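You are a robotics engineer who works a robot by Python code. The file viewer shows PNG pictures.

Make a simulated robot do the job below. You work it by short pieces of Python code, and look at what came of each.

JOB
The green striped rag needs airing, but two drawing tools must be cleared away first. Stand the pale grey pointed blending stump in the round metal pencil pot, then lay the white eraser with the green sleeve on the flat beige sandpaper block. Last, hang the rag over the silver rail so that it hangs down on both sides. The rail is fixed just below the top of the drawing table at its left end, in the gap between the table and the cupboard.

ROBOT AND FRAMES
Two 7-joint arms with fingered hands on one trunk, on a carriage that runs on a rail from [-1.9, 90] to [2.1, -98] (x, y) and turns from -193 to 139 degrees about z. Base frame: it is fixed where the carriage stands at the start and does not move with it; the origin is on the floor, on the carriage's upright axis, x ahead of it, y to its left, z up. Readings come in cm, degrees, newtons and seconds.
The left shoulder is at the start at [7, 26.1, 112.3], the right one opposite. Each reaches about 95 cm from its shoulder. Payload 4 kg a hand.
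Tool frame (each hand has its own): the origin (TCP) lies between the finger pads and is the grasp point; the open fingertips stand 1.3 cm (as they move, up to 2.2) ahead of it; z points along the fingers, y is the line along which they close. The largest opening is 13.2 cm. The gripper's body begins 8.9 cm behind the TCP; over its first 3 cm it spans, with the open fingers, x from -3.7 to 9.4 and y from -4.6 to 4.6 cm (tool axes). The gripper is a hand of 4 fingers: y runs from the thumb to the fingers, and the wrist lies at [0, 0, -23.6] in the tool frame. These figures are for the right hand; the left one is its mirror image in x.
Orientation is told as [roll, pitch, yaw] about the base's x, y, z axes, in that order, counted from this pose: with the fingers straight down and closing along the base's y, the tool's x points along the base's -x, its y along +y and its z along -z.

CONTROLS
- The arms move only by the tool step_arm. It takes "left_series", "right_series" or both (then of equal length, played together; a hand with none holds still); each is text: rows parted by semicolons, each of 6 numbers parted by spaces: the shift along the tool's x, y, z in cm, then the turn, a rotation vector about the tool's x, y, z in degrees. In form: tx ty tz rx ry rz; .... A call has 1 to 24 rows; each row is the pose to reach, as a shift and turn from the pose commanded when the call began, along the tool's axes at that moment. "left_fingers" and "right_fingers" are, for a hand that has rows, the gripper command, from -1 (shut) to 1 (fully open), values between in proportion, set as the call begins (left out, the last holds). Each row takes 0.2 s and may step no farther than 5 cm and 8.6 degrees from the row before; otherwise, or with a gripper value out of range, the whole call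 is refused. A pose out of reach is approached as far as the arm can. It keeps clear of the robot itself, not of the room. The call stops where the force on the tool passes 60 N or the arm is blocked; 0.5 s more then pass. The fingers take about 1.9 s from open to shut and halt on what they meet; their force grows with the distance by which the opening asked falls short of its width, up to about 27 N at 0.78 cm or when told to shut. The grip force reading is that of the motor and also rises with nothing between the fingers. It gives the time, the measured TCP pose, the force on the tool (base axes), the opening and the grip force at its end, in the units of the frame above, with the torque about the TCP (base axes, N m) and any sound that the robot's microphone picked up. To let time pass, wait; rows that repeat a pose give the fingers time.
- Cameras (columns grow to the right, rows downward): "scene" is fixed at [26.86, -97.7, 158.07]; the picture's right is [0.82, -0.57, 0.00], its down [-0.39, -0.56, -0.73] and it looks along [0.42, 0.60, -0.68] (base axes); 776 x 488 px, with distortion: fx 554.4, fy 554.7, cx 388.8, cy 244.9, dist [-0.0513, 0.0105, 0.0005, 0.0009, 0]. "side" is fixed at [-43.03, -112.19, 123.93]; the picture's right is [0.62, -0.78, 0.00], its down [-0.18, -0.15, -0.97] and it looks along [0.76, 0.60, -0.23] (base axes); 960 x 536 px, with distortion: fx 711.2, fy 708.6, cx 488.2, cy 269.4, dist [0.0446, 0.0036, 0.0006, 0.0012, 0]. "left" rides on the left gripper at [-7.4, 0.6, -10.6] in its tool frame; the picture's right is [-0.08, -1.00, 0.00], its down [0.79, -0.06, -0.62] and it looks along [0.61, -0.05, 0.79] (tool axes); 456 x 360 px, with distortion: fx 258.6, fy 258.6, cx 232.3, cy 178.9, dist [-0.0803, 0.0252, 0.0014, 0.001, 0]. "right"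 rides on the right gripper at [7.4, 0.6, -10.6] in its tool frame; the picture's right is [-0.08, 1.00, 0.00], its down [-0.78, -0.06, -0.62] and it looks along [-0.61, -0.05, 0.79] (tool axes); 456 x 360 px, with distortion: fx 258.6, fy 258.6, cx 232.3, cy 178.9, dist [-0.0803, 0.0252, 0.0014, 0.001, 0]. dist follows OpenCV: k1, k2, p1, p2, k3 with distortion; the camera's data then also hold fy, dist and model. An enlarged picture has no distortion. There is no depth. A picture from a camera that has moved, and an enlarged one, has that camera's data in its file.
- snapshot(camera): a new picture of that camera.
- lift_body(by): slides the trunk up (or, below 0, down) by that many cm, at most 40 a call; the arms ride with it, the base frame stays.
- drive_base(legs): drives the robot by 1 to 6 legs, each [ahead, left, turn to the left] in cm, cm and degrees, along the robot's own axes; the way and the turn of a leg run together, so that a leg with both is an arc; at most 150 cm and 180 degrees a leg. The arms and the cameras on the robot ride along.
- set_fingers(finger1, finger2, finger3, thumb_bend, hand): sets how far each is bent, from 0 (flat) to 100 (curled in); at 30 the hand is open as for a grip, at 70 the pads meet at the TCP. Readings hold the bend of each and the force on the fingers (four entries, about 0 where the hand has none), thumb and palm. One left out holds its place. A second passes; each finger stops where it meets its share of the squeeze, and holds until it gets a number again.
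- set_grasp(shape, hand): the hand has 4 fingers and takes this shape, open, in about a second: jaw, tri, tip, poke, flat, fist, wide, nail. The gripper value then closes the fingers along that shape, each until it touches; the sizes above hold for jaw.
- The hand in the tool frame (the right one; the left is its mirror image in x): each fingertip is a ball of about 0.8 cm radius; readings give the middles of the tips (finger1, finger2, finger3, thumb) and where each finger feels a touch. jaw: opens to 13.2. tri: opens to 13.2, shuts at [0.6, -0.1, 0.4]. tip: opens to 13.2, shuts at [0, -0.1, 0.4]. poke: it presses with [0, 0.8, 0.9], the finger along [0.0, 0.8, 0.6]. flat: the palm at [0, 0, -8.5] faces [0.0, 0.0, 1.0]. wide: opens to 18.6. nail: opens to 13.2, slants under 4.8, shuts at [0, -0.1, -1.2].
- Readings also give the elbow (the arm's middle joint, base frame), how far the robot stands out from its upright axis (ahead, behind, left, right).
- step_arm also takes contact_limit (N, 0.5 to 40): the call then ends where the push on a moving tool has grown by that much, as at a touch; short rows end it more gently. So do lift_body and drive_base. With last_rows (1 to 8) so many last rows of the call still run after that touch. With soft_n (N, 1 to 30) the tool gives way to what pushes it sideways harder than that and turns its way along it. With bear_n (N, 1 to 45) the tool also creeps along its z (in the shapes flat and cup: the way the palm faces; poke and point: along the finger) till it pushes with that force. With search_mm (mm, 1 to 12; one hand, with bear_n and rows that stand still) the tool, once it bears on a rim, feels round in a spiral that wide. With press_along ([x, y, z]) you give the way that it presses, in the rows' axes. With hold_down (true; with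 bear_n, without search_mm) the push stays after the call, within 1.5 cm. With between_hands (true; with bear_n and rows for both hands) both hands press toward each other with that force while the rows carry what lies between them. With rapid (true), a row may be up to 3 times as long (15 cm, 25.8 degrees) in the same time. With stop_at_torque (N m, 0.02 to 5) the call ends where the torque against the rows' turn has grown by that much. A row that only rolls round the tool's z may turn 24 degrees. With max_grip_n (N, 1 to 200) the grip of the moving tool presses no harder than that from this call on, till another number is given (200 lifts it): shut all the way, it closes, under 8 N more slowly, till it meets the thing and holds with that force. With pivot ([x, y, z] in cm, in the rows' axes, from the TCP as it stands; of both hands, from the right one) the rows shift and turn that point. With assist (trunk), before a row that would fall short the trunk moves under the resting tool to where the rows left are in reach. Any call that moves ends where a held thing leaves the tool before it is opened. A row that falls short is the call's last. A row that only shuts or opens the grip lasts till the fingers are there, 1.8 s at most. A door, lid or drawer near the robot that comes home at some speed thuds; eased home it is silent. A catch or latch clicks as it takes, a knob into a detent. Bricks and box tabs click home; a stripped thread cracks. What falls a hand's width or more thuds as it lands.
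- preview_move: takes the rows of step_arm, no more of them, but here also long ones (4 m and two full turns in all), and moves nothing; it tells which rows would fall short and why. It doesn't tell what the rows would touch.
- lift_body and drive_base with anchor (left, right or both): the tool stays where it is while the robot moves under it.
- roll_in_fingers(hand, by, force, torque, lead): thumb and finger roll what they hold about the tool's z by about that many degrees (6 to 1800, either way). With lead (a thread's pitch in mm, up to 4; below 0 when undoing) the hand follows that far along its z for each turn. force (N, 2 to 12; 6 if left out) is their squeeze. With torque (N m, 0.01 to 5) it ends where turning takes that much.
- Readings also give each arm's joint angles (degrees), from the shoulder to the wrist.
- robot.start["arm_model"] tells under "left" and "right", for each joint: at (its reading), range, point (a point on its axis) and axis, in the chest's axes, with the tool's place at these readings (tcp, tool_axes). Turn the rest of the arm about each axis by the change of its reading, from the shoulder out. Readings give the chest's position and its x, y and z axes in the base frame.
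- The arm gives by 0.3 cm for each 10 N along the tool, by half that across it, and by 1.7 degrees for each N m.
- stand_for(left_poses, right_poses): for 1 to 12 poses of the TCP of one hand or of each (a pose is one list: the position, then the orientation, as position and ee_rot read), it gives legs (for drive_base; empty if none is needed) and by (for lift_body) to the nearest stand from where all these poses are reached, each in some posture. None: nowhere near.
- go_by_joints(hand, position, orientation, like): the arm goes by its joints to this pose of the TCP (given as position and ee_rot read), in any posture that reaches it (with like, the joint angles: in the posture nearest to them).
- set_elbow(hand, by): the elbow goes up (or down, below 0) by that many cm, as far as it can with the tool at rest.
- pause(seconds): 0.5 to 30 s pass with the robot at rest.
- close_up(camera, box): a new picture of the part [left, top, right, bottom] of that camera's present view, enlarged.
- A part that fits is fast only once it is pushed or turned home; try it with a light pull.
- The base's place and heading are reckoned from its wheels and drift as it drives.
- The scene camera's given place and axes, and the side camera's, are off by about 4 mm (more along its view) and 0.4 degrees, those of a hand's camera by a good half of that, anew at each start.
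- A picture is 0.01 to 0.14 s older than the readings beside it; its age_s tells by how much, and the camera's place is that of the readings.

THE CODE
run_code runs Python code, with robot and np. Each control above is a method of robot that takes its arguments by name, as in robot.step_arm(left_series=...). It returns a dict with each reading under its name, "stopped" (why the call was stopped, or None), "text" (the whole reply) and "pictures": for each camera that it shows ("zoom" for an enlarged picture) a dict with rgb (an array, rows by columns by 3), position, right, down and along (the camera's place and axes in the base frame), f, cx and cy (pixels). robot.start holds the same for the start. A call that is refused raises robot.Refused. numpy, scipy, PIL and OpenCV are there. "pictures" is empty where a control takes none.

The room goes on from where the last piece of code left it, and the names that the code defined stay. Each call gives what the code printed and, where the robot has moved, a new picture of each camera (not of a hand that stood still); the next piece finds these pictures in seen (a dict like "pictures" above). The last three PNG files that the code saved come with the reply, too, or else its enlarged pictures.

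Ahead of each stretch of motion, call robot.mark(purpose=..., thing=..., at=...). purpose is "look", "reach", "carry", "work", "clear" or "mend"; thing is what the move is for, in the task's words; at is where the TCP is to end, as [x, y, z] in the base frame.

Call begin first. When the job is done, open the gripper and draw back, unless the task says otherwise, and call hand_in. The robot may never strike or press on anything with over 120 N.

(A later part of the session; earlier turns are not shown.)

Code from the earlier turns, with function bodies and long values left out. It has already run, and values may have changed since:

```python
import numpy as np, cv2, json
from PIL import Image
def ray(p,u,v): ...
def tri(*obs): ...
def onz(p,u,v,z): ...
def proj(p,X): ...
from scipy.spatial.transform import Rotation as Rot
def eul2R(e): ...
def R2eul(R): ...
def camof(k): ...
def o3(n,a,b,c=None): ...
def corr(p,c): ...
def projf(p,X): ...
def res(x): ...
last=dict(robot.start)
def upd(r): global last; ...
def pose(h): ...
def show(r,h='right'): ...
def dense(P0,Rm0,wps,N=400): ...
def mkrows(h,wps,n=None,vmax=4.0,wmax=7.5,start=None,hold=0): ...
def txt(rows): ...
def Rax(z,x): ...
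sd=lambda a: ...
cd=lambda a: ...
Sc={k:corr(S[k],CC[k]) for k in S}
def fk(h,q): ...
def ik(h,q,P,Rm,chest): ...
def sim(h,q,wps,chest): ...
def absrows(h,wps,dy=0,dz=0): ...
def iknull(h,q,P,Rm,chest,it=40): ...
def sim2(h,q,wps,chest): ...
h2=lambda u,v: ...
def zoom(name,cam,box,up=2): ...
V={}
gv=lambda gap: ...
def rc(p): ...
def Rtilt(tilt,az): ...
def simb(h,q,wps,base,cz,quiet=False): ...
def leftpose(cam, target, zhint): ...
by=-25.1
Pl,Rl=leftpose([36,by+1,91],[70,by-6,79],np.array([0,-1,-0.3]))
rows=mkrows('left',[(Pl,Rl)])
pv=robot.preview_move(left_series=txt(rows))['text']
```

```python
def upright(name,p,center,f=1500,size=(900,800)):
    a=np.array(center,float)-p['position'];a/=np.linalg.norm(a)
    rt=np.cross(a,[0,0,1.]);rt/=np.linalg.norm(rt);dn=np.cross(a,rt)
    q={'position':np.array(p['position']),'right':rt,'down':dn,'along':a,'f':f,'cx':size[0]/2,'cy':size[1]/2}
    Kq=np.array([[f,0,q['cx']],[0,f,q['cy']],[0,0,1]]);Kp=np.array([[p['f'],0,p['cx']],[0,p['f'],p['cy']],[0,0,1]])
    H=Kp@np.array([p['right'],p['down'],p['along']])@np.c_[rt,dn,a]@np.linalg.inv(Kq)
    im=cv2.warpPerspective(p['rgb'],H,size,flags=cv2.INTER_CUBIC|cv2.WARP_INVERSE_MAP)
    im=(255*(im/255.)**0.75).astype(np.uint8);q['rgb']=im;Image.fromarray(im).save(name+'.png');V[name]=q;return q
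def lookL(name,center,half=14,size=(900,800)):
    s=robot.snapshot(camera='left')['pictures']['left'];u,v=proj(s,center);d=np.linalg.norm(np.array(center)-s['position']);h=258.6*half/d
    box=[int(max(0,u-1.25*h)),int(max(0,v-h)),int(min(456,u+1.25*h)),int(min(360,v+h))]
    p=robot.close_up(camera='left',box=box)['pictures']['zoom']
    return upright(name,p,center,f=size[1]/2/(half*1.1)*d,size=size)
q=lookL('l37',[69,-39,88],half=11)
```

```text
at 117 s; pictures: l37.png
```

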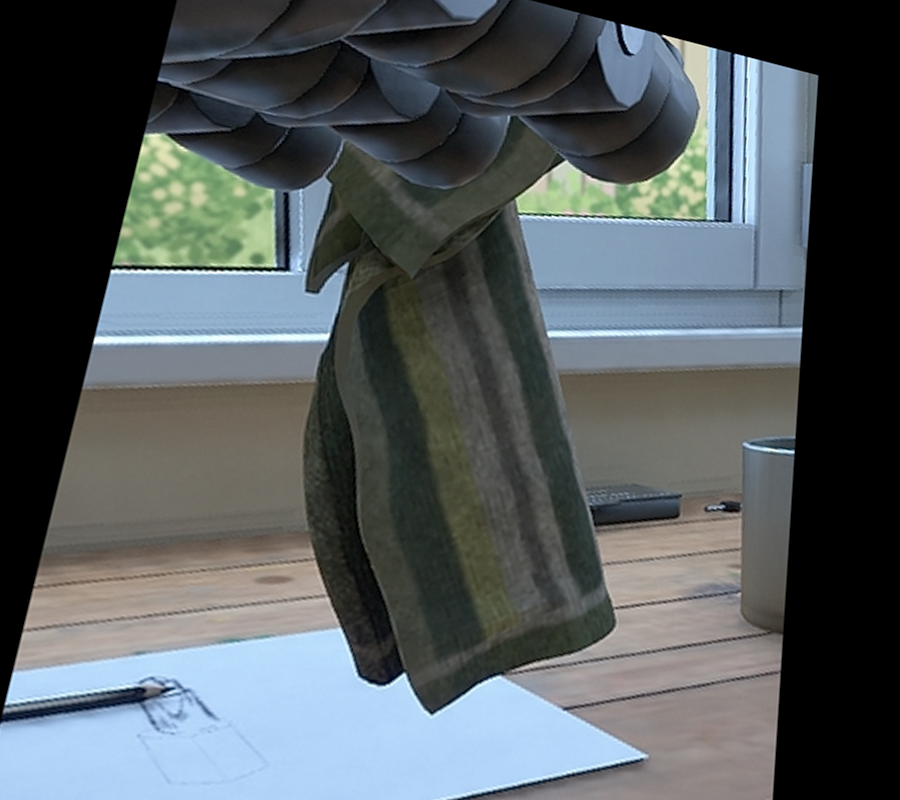

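```python
print('left wall',onz(Sc['scene'],100,222,0),onz(Sc['scene'],200,187,0))
l1=V['l1'];print('marker',onz(l1,455,300,76),onz(l1,570,437,76),'pencil',onz(l1,440,222,75.6),'ruler',onz(l1,505,175,76),onz(l1,668,605,76),'blue pen',onz(l1,625,597,75.6))
print('far edge',tri((V['l37'],365,680),(V['s36'],470,480)), 'near',tri((V['l37'],433,713),(V['s36'],388,508)))
robot.mark(purpose='carry',thing='green striped rag to the silver rail',at=[67.6,28.3,101.8])
wall=onz(Sc['scene'],100,222,0)[1]
if wall>108:
    r=upd(robot.drive_base(legs=[[-1.55,67.3,0]]));show(r);show(r,'left')
    q=lookL('l38',[69,26,80],half=15)
```

```text
left wall [ 24.18 127.39   0.  ] [ 70.56 126.92   0.  ]
marker [79.09 -5.58 76.  ] [ 69.5  -13.25  76.  ] pencil [85.69 -4.47 75.6 ] ruler [89.91 -9.28 76.  ] [ 59.1 -18.8  76. ] blue pen [ 59.5  -16.32  75.6 ]
far edge (array([ 73.52, -37.77,  78.85]), [0.62, 0.62]) near (array([ 66.75, -37.42,  79.47]), [0.22, 0.22])
stopped: None | t 120.3
  right position [67.66, 26.82, 101.52]
  right ee_rot [0.2, 0.1, 0.3]
  right wrist_force [-0.1, -0.7, 0.0]
  right torque [-0.02, -0.02, 0.01]
  right finger_gap 1.64
  right gripper_force 0.0
  right finger forces [0.1, 0.1, 0.0, 0.0, 0.0, 0.1]
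  right fingertips [[2.34, 1.49, 0.52], [-0.05, 1.19, 0.81], [-2.33, 1.56, 0.48], [0.02, -0.61, 0.22]]
  right joint angles [108.5, 16.8, -107.6, 49.9, -68.7, 92.6, 120.8]
  right elbow [41.07, 6.89, 122.64]
  base [-0.59, 40.73, 0.4] chest [-0.8, 40.59, 112.02]
stopped: None | t 120.3
  left position [46.52, 38.38, 86.46]
  left ee_rot [67.3, 1.8, -142.6]
  left wrist_force [-0.2, -0.3, -0.3]
  left torque [0.02, -0.04, 0.04]
  left finger_gap 13.2
  left gripper_force 0.0
  left finger forces [0.1, 0.1, 0.1, 0.0, 0.0, 0.1]
  left fingertips [[-2.34, 7.43, 0.46], [-0.02, 7.41, 0.5], [2.33, 7.45, 0.5], [-0.11, -7.61, 0.45]]
  left joint angles [50.0, 40.9, -69.1, 130.4, -156.1, 45.3, -140.7]
  left elbow [29.66, 89.07, 93.61]
  base [-0.59, 40.73, 0.4] chest [-0.8, 40.59, 112.02]
at 121 s; pictures: scene, right, left, side, l38.png
```

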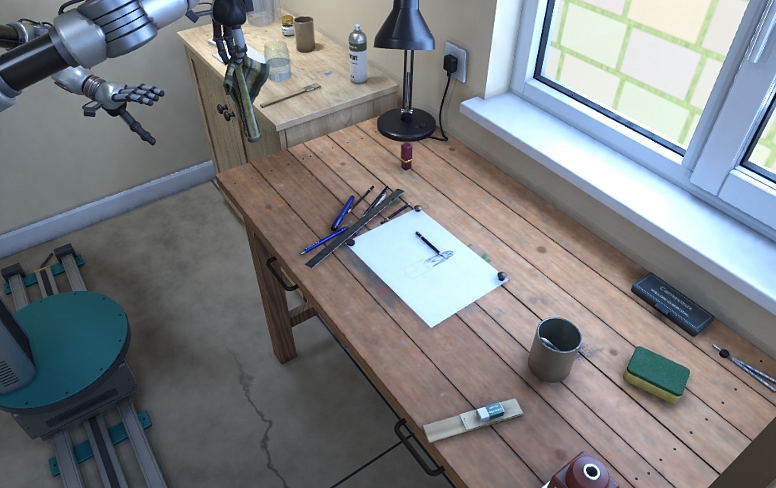

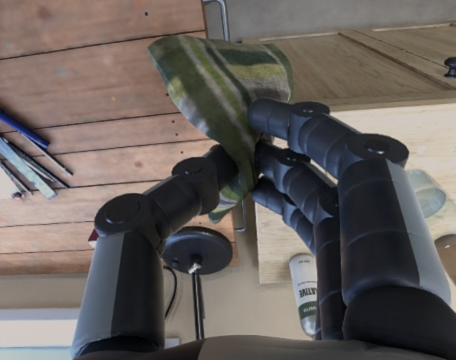

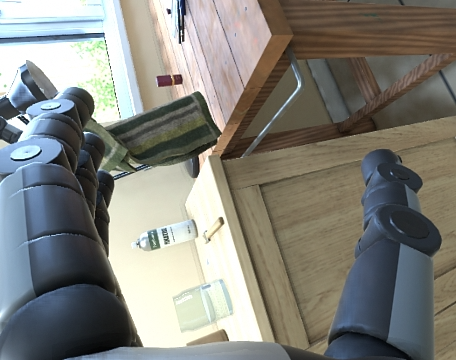

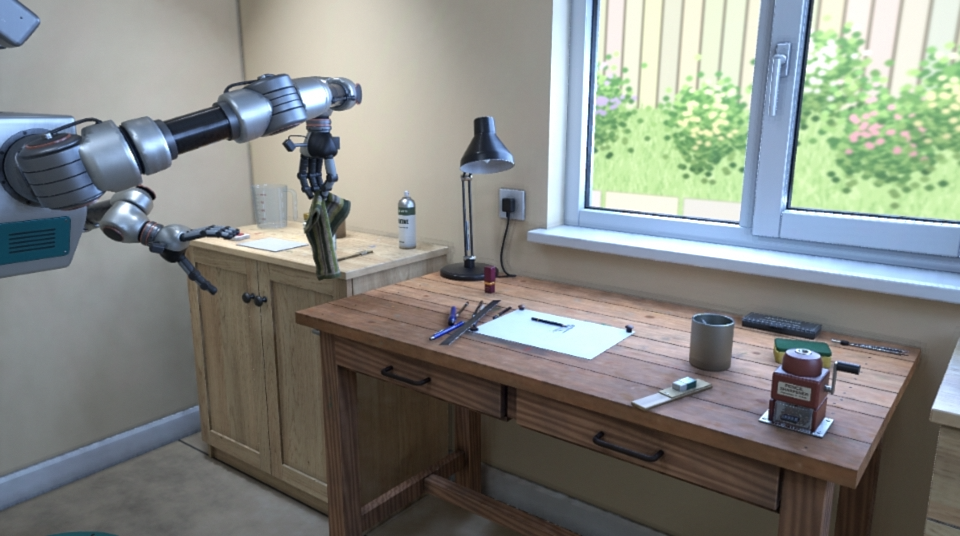

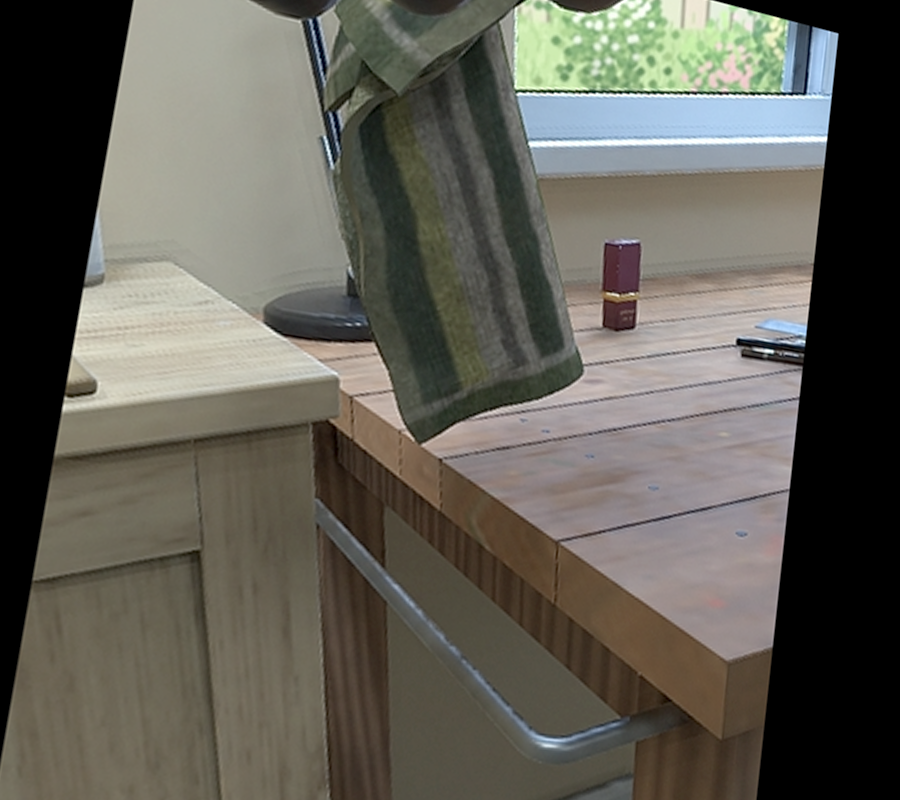

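```python
q=V['l38']
print('corner',onz(q,730,660,75.0),'g1',onz(q,557,542,75.0),'g2',onz(q,440,460,75.0),'cup',onz(q,338,378,79.8),'rail',onz(q,548,750,68.15),onz(q,320,510,68.15))
pr=zoom('r39','right',[150,0,300,120]);s=zoom('s39','side',[270,170,390,330]);q=lookL('l39',[69,26,80],half=15)
P,Rm=pose('right')
for t in last['right_fingertips']: print(proj(s,P+Rm@t))
```

```text
corner [54.85 22.9  75.  ] g1 [64.54 23.36 75.  ] g2 [75.2  23.73 75.  ] cup [74.99 28.88 79.8 ] rail [61.33 25.4  68.15] [87.35 26.43 68.15]
[415.7  89.9]
[444.8  90.9]
[466.   82.8]
[459.7  85.1]
at 125 s; pictures: r39.png, s39.png, l39.png
```

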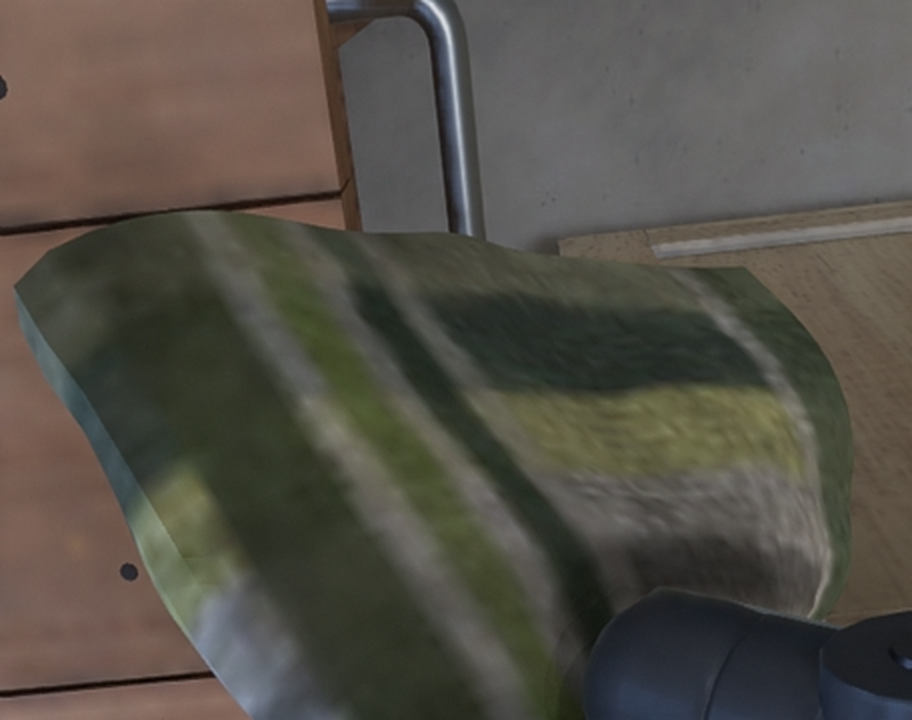

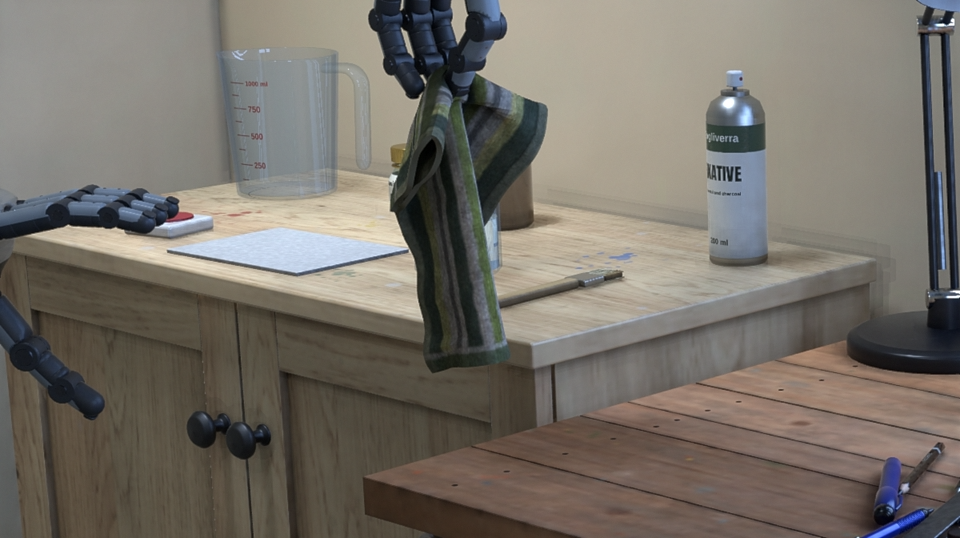

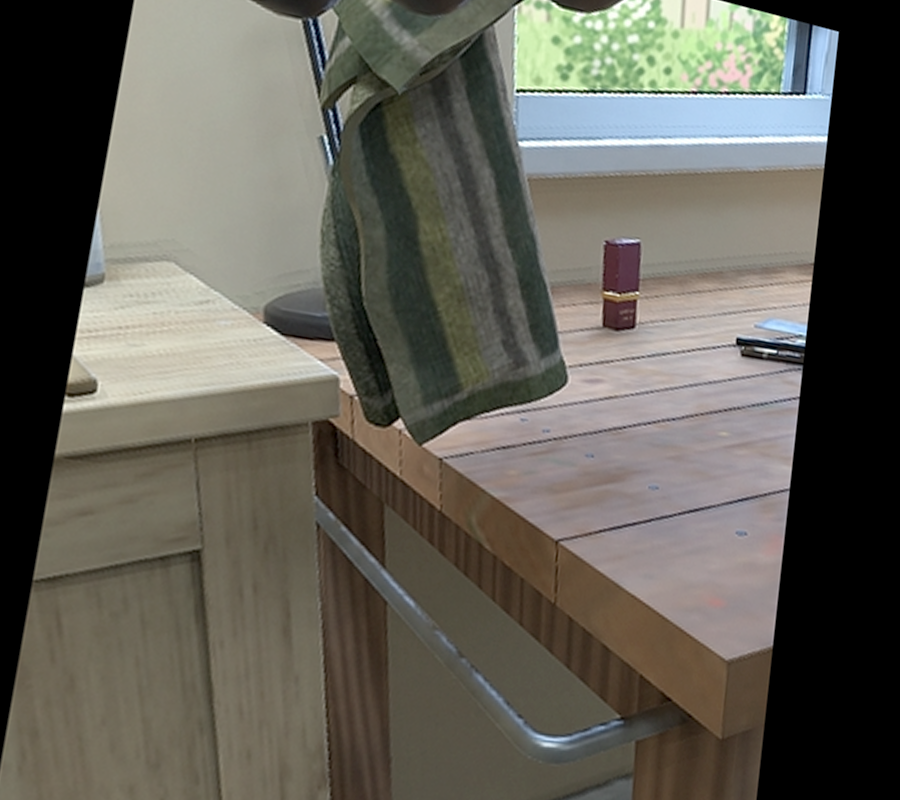

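```python
R0h=eul2R([0,0,0])
robot.mark(purpose='work',thing='green striped rag: feed its long flap between the table and the silver rail',at=[69.8,29.0,91.3])
rows=mkrows('right',[([69.3,28.8,98],R0h),([69.8,29.0,91.3],R0h)],n=10)
r=upd(robot.step_arm(right_series=txt(rows)));show(r)
q=lookL('l40',[69,25,77],half=15)
```

```text
stopped: None | t 126.9
  right position [69.78, 29.13, 91.33]
  right ee_rot [-0.1, -0.1, -0.3]
  right wrist_force [-0.3, -0.5, -0.3]
  right torque [0.04, -0.01, -0.03]
  right finger_gap 1.64
  right gripper_force 0.1
  right finger forces [0.0, 0.1, 0.1, 0.1, 0.1, 0.1]
  right fingertips [[2.34, 1.49, 0.52], [-0.05, 1.19, 0.81], [-2.33, 1.56, 0.48], [0.02, -0.61, 0.22]]
  right joint angles [99.5, 12.5, -109.3, 44.9, -71.5, 84.7, 120.5]
  right elbow [43.02, 9.76, 117.02]
  base [-0.59, 40.77, 0.4] chest [-0.84, 40.68, 112.0]
at 127 s; pictures: scene, right, side, l40.png
```

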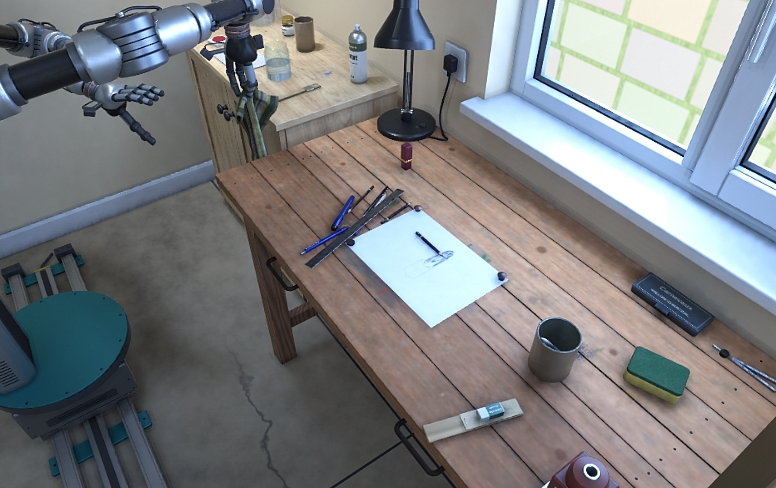

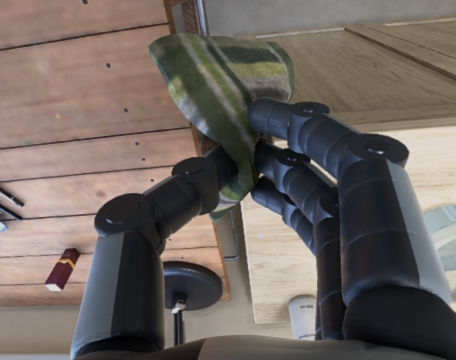

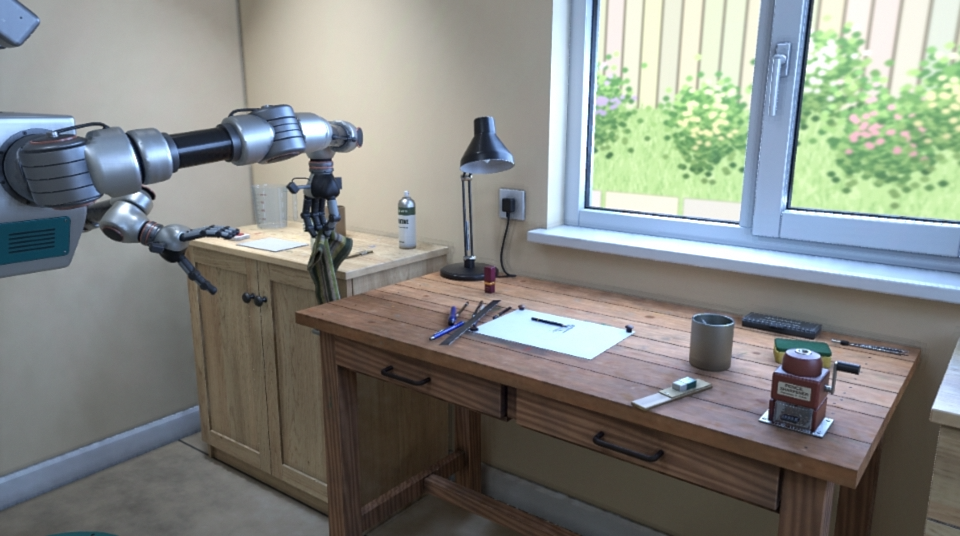

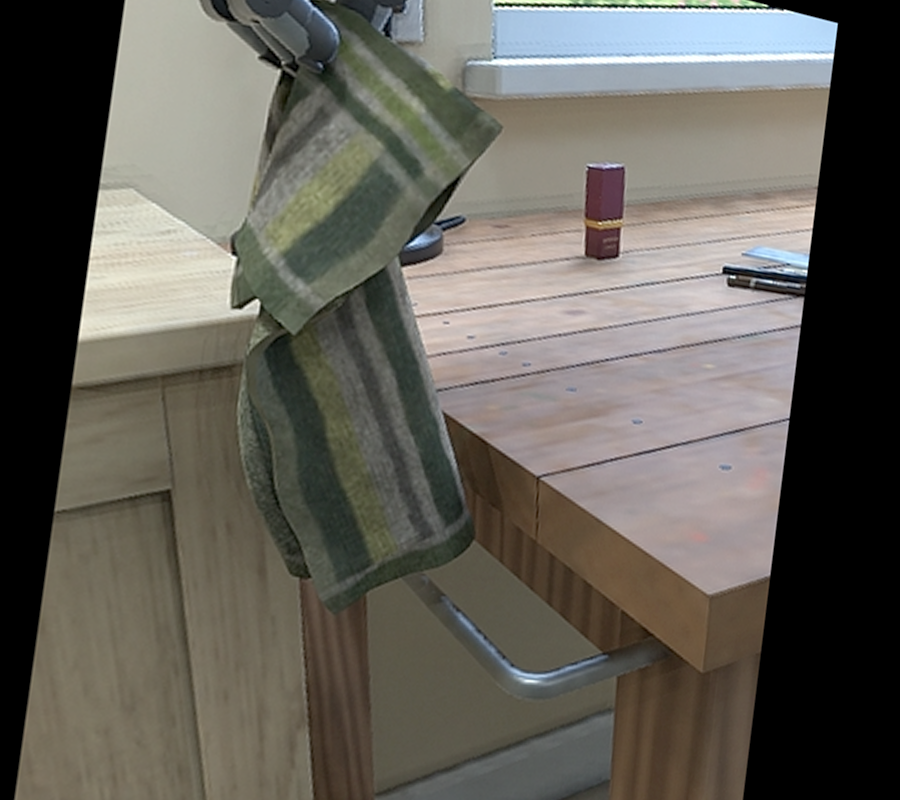

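```python
rows=mkrows('right',[([70.3,23,90.7],R0h),([70.7,17.5,89.3],R0h),([70.8,13.2,86.3],R0h)],n=13)
pv=robot.preview_move(right_series=txt(rows))['text'];print(pv[:60])
r=upd(robot.step_arm(right_series=txt(rows)));show(r)
q=lookL('l41',[69,22,77],half=15)
p=zoom('c41','scene',[225,85,375,200])
```

```text
every row is in reach
right fingertips at the last pose, as 
stopped: None | t 131.1
  right position [70.64, 13.12, 86.42]
  right ee_rot [0.1, 0.2, 0.1]
  right wrist_force [-0.9, -0.3, 0.2]
  right torque [0.03, 0.0, 0.04]
  right finger_gap 1.64
  right gripper_force 0.0
  right finger forces [0.0, 0.1, 0.0, 0.0, 0.1, 0.1]
  right fingertips [[2.34, 1.49, 0.52], [-0.05, 1.19, 0.81], [-2.33, 1.56, 0.48], [0.02, -0.61, 0.22]]
  right joint angles [95.7, 27.8, -109.9, 47.0, -74.3, 81.2, 107.1]
  right elbow [40.38, 0.23, 114.59]
  base [-0.59, 40.77, 0.4] chest [-0.84, 40.69, 112.0]
at 131 s; pictures: scene, right, side, l41.png, c41.png
```

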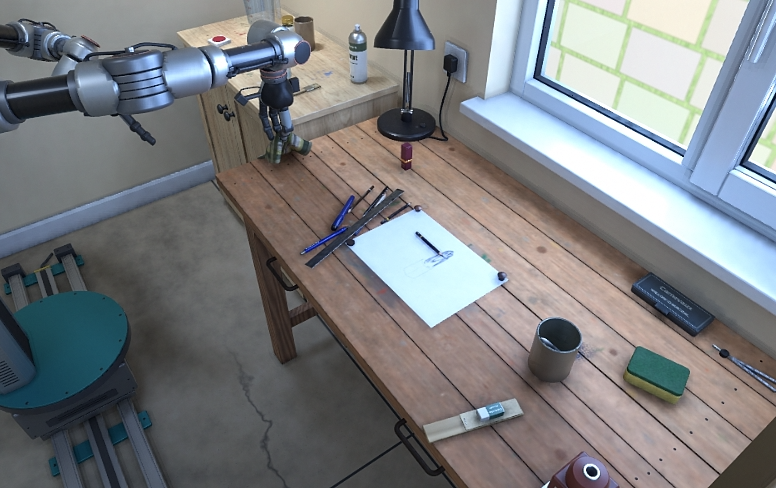

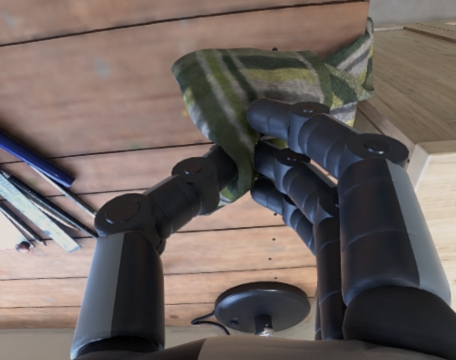

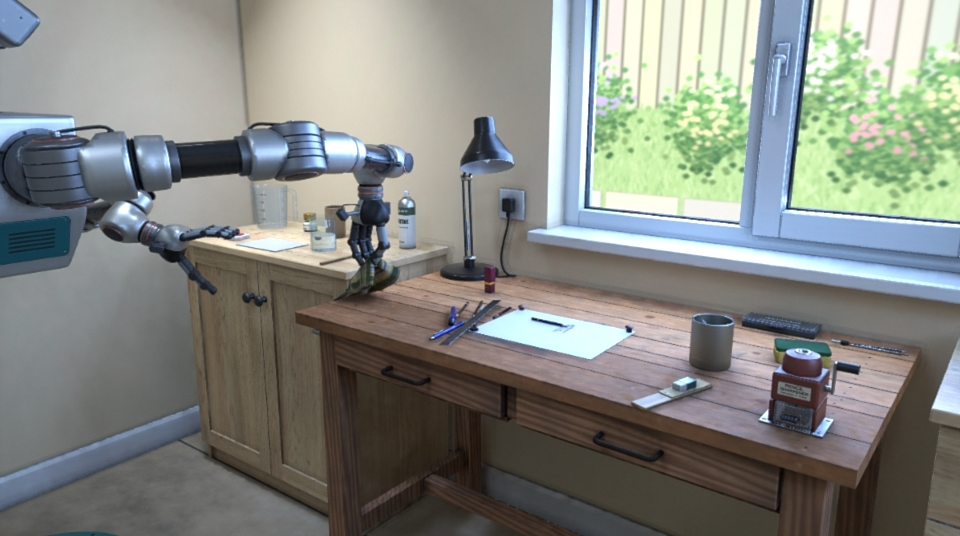

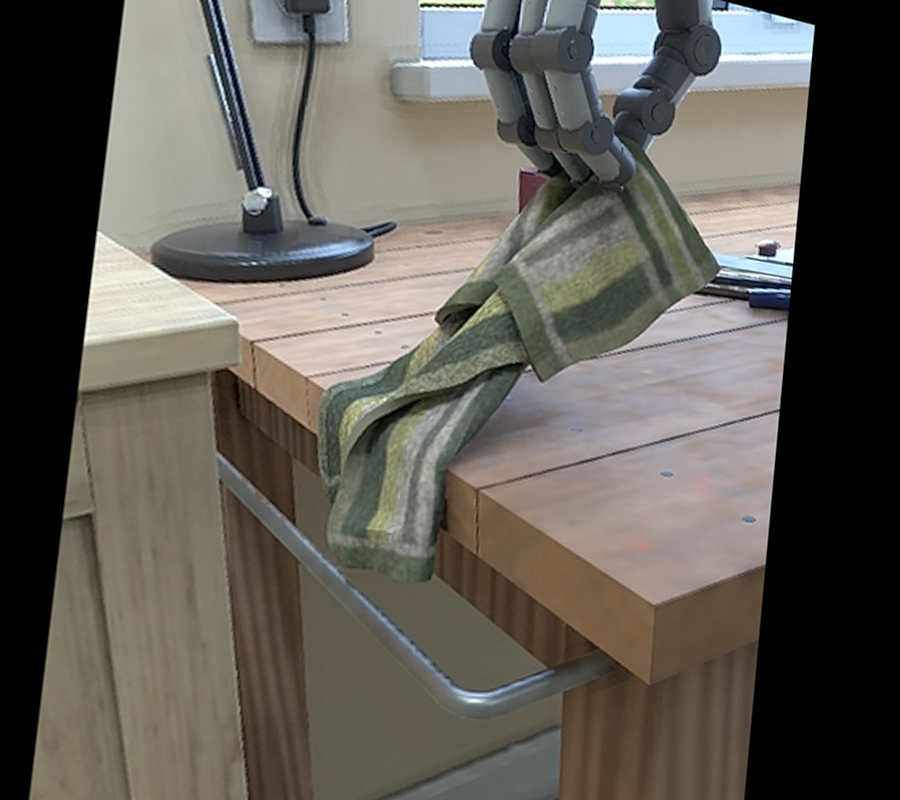

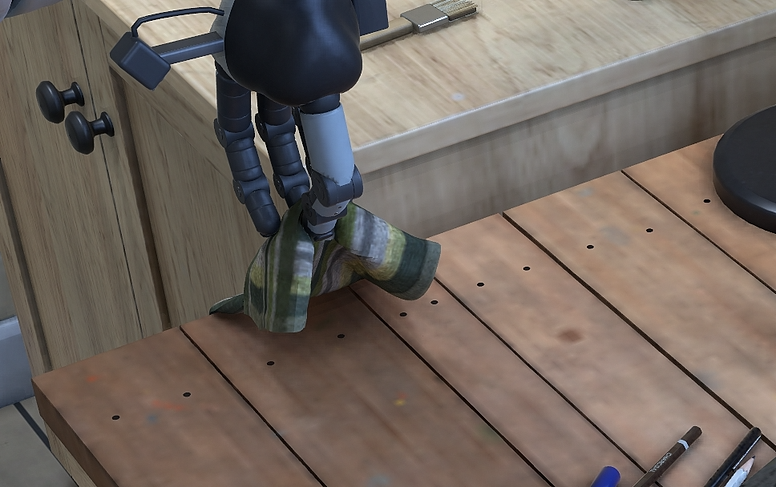

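```python
q=lookL('l42',[70,24.5,73],half=8)
pr=zoom('r42','right',[290,0,440,130])
for y in(23.5,24.5,25.5,26.5):
    out=[]
    for u,v in[(432,578),(335,565),(328,497),(340,440)]:
        o,d=ray(V['l41'],u,v);out.append((o+d*(y-o[1])/d[1]).round(1))
    print(out)
```

```text
[array([67.9, 23.5, 69.7]), array([78.5, 23.5, 65.2]), array([79. , 23.5, 68.9]), array([77.2, 23.5, 72.7])]
[array([66.1, 24.5, 70.8]), array([76. , 24.5, 66.7]), array([76.5, 24.5, 70.1]), array([74.8, 24.5, 73.7])]
[array([64.2, 25.5, 72. ]), array([73.6, 25.5, 68.1]), array([74.1, 25.5, 71.4]), array([72.4, 25.5, 74.7])]
[array([62.4, 26.5, 73.2]), array([71.2, 26.5, 69.5]), array([71.6, 26.5, 72.6]), array([70.1, 26.5, 75.7])]
at 131 s; pictures: l42.png, r42.png
```

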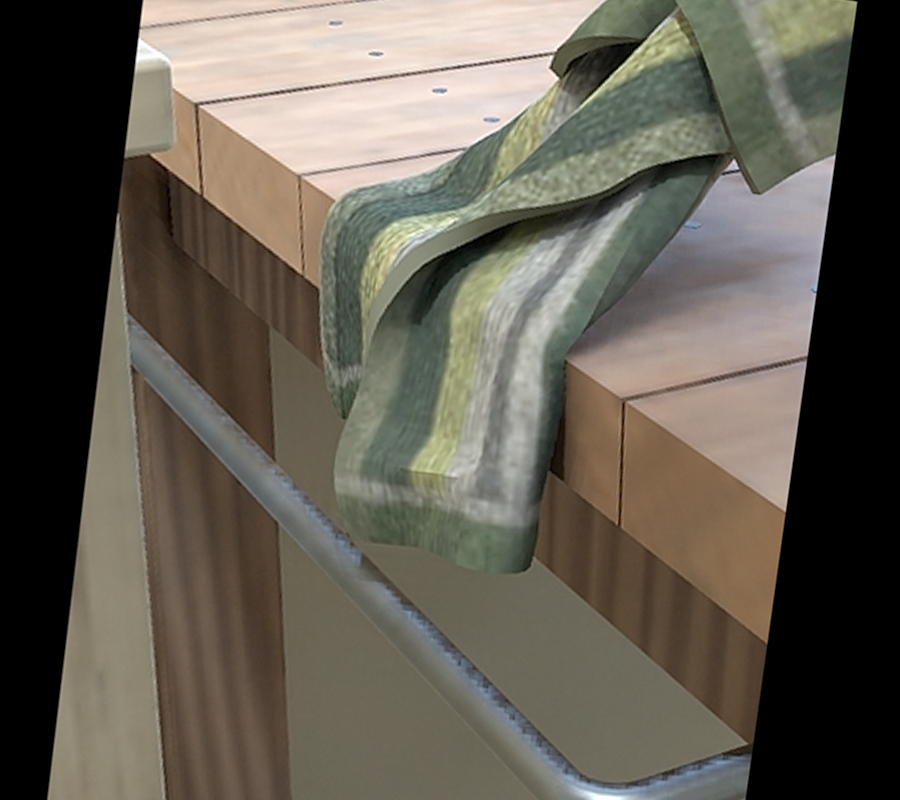

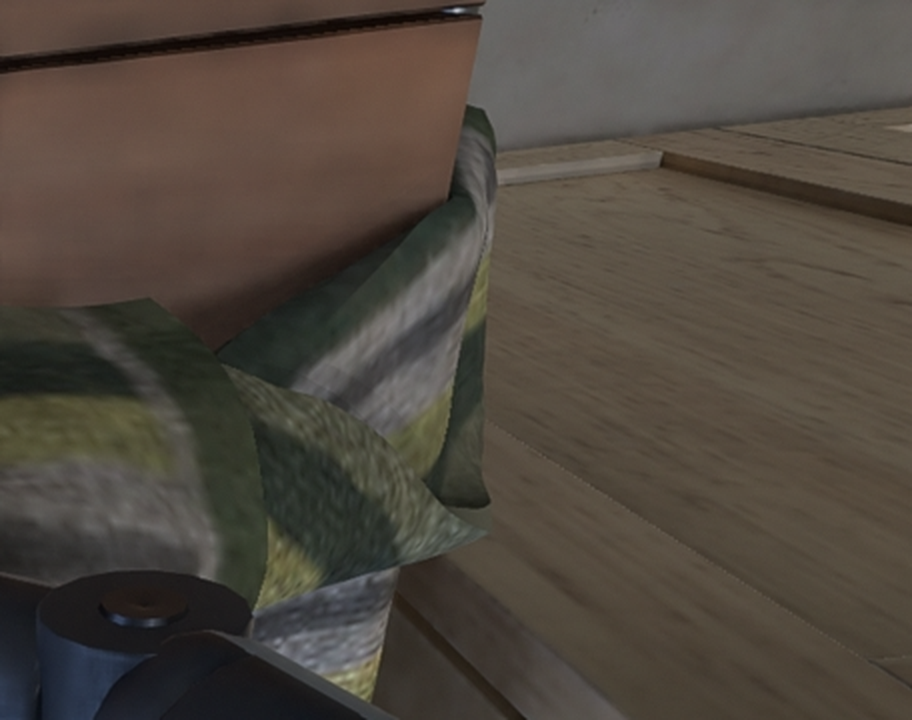

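```python
rows=mkrows('right',[([70.8,9.5,81.3],R0h)],n=8)
r=upd(robot.step_arm(right_series=txt(rows)));show(r)
q=lookL('l43',[70,22,74],half=11)
pr=zoom('r43','right',[300,0,456,130])
```

```text
stopped: None | t 133.5
  right position [70.96, 9.52, 81.43]
  right ee_rot [-0.2, -0.1, 0.2]
  right wrist_force [0.3, 0.0, 0.0]
  right torque [0.01, 0.02, 0.01]
  right finger_gap 1.64
  right gripper_force 0.0
  right finger forces [0.0, 0.0, 0.0, 0.1, 0.1, 0.0]
  right fingertips [[2.34, 1.49, 0.52], [-0.05, 1.19, 0.81], [-2.33, 1.56, 0.48], [0.02, -0.61, 0.22]]
  right joint angles [91.1, 29.7, -110.2, 44.6, -75.3, 77.0, 103.0]
  right elbow [40.54, -0.97, 111.77]
  base [-0.59, 40.77, 0.4] chest [-0.84, 40.68, 112.0]
at 134 s; pictures: scene, right, side, l43.png, r43.png
```

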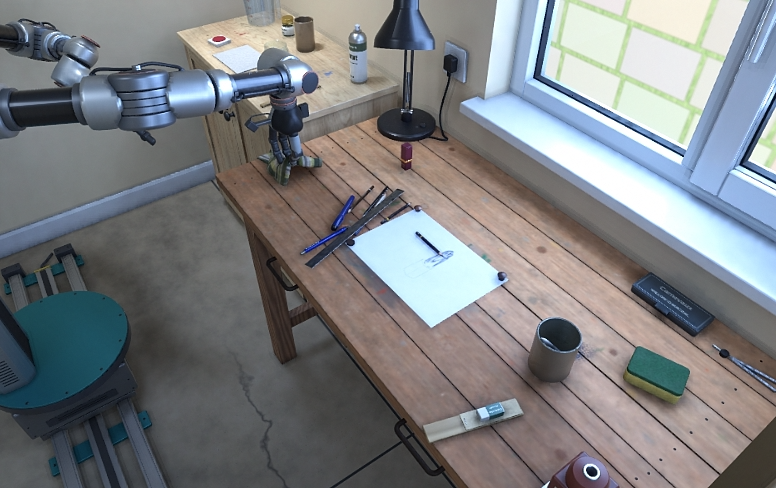

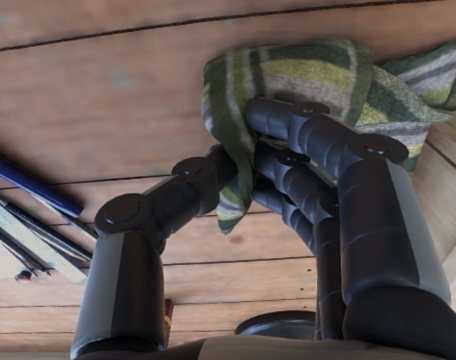

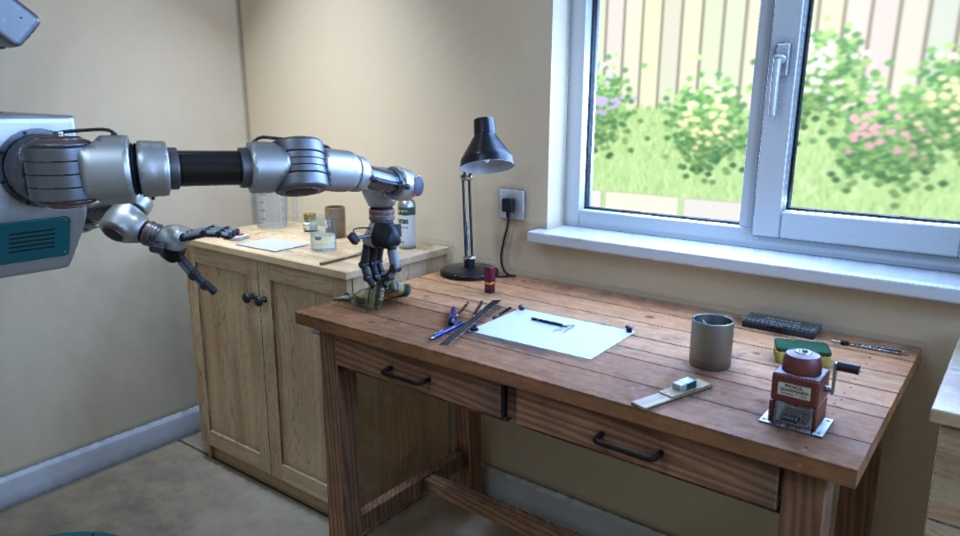

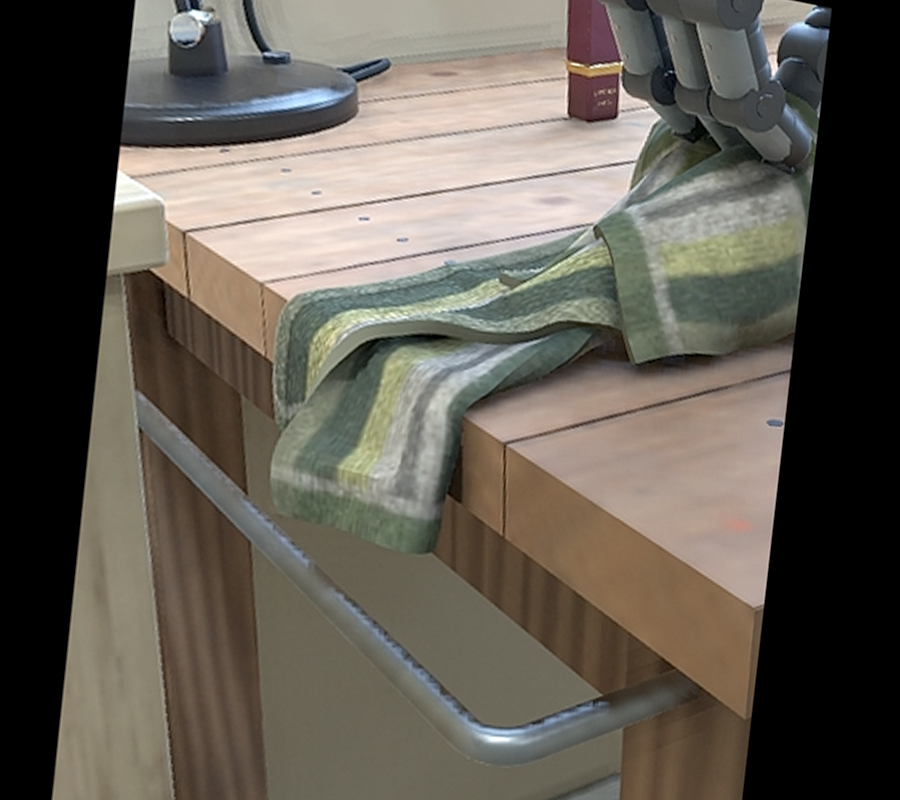

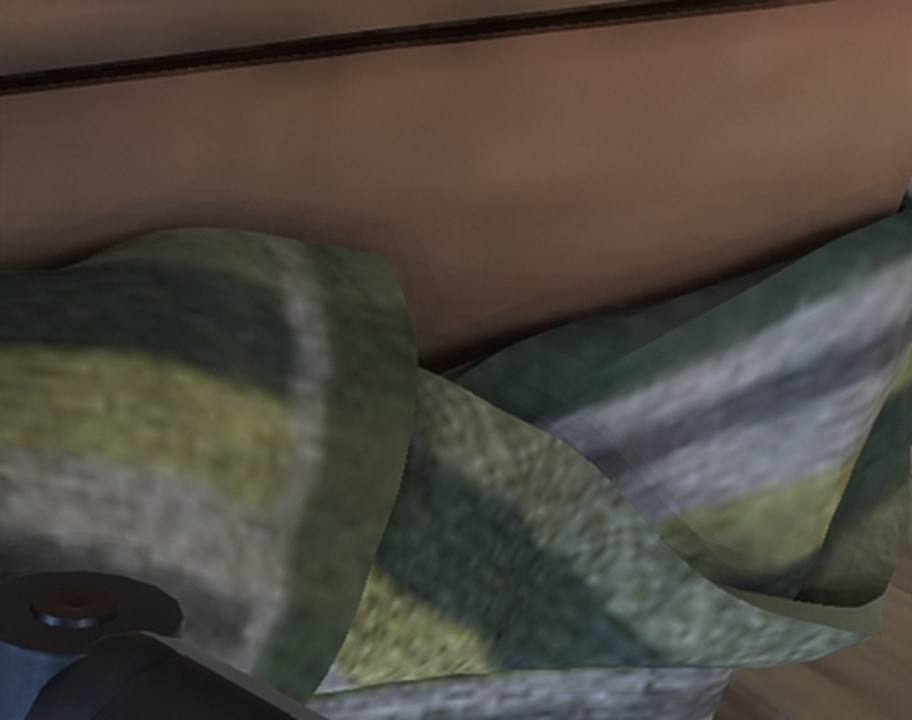

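```python
im=Image.fromarray(V['l42']['rgb']).crop((270,420,470,620)).resize((800,800),Image.BICUBIC);im.save('crop42.png')
q=lookL('l44',[71,25,70.5],half=4.5)
for y in(23.5,24,24.5,25,25.5,26,26.5):
    out=[]
    for u,v in[(430,550),(282,515),(272,460),(350,330)]:
        o,d=ray(V['l43'],u,v);out.append((o+d*(y-o[1])/d[1]).round(1))
    print(out)
print('bulge',tri((V['l43'],345,335),(rc(V['r43']),878,625)),tri((V['l42'],410,250),(rc(V['r42']),487,535)))
```

```text
[array([68.5, 23.5, 70. ]), array([80.4, 23.5, 65.8]), array([81.1, 23.5, 67.8]), array([73.8, 23.5, 75.3])]
[array([67.6, 24. , 70.5]), array([79.1, 24. , 66.5]), array([79.8, 24. , 68.4]), array([72.7, 24. , 75.7])]
[array([66.7, 24.5, 71.1]), array([77.9, 24.5, 67.2]), array([78.6, 24.5, 69. ]), array([71.6, 24.5, 76.2])]
[array([65.7, 25. , 71.7]), array([76.6, 25. , 67.9]), array([77.3, 25. , 69.7]), array([70.6, 25. , 76.6])]
[array([64.8, 25.5, 72.3]), array([75.3, 25.5, 68.6]), array([76. , 25.5, 70.3]), array([69.5, 25.5, 77. ])]
[array([63.8, 26. , 72.9]), array([74.1, 26. , 69.3]), array([74.7, 26. , 71. ]), array([68.4, 26. , 77.5])]
[array([62.9, 26.5, 73.4]), array([72.8, 26.5, 70. ]), array([73.4, 26.5, 71.6]), array([67.3, 26.5, 77.9])]
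bulge (array([71.67, 24.66, 76.03]), [0.0, 0.0]) (array([71.84, 24.66, 75.97]), [0.08, 0.08])
at 134 s; pictures: crop42.png, l44.png
```

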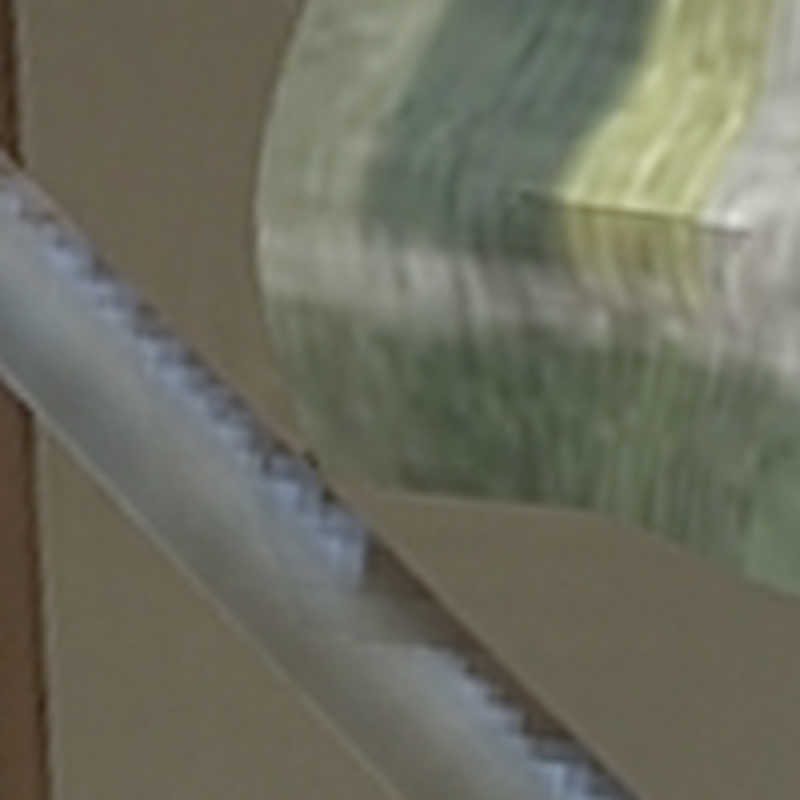

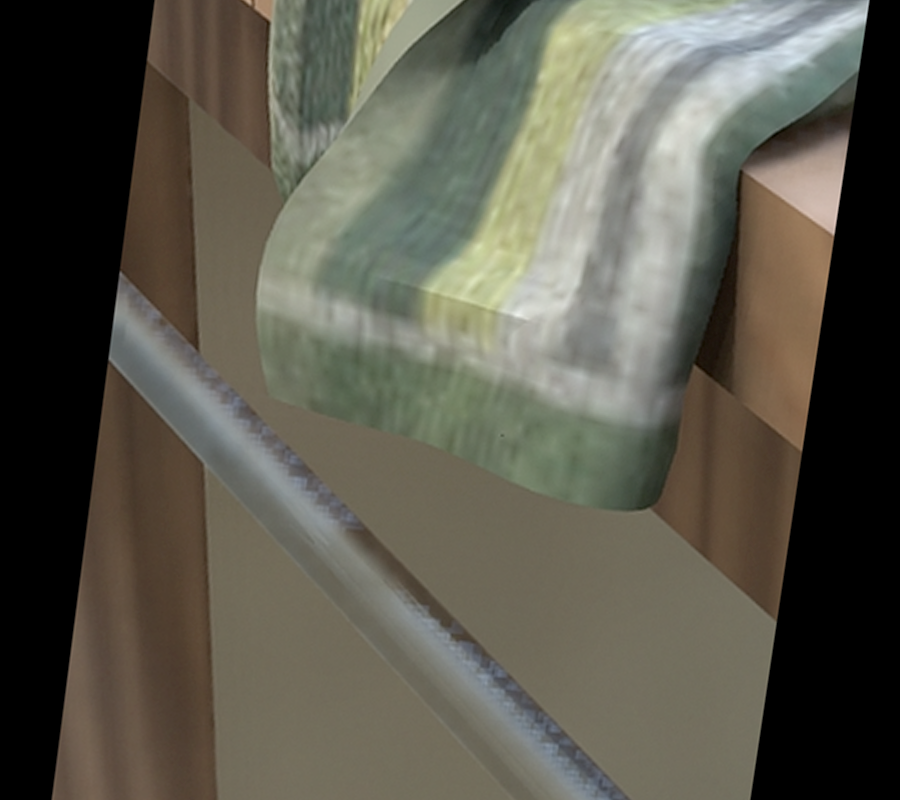

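```python
rows=mkrows('right',[([68.3,11.5,85.3],R0h),([67.3,14.0,86.6],R0h)],n=10)
r=upd(robot.step_arm(right_series=txt(rows)));show(r)
q=lookL('l45',[70,23,74],half=10)
q=lookL('l46',[71,25,70.5],half=4.5)
```

```text
stopped: None | t 136.3
  right position [67.44, 13.92, 86.45]
  right ee_rot [0.0, 0.2, 0.2]
  right wrist_force [-0.1, -0.2, -0.4]
  right torque [0.0, 0.01, 0.02]
  right finger_gap 1.64
  right gripper_force 0.1
  right finger forces [0.0, 0.0, 0.0, 0.1, 0.0, 0.0]
  right fingertips [[2.34, 1.49, 0.52], [-0.05, 1.19, 0.81], [-2.33, 1.56, 0.48], [0.02, -0.61, 0.22]]
  right joint angles [98.9, 32.2, -112.5, 59.3, -74.1, 79.1, 114.1]
  right elbow [39.35, -2.63, 115.84]
  base [-0.59, 40.77, 0.4] chest [-0.89, 40.69, 111.73]
at 136 s; pictures: scene, right, side, l45.png, l46.png
```

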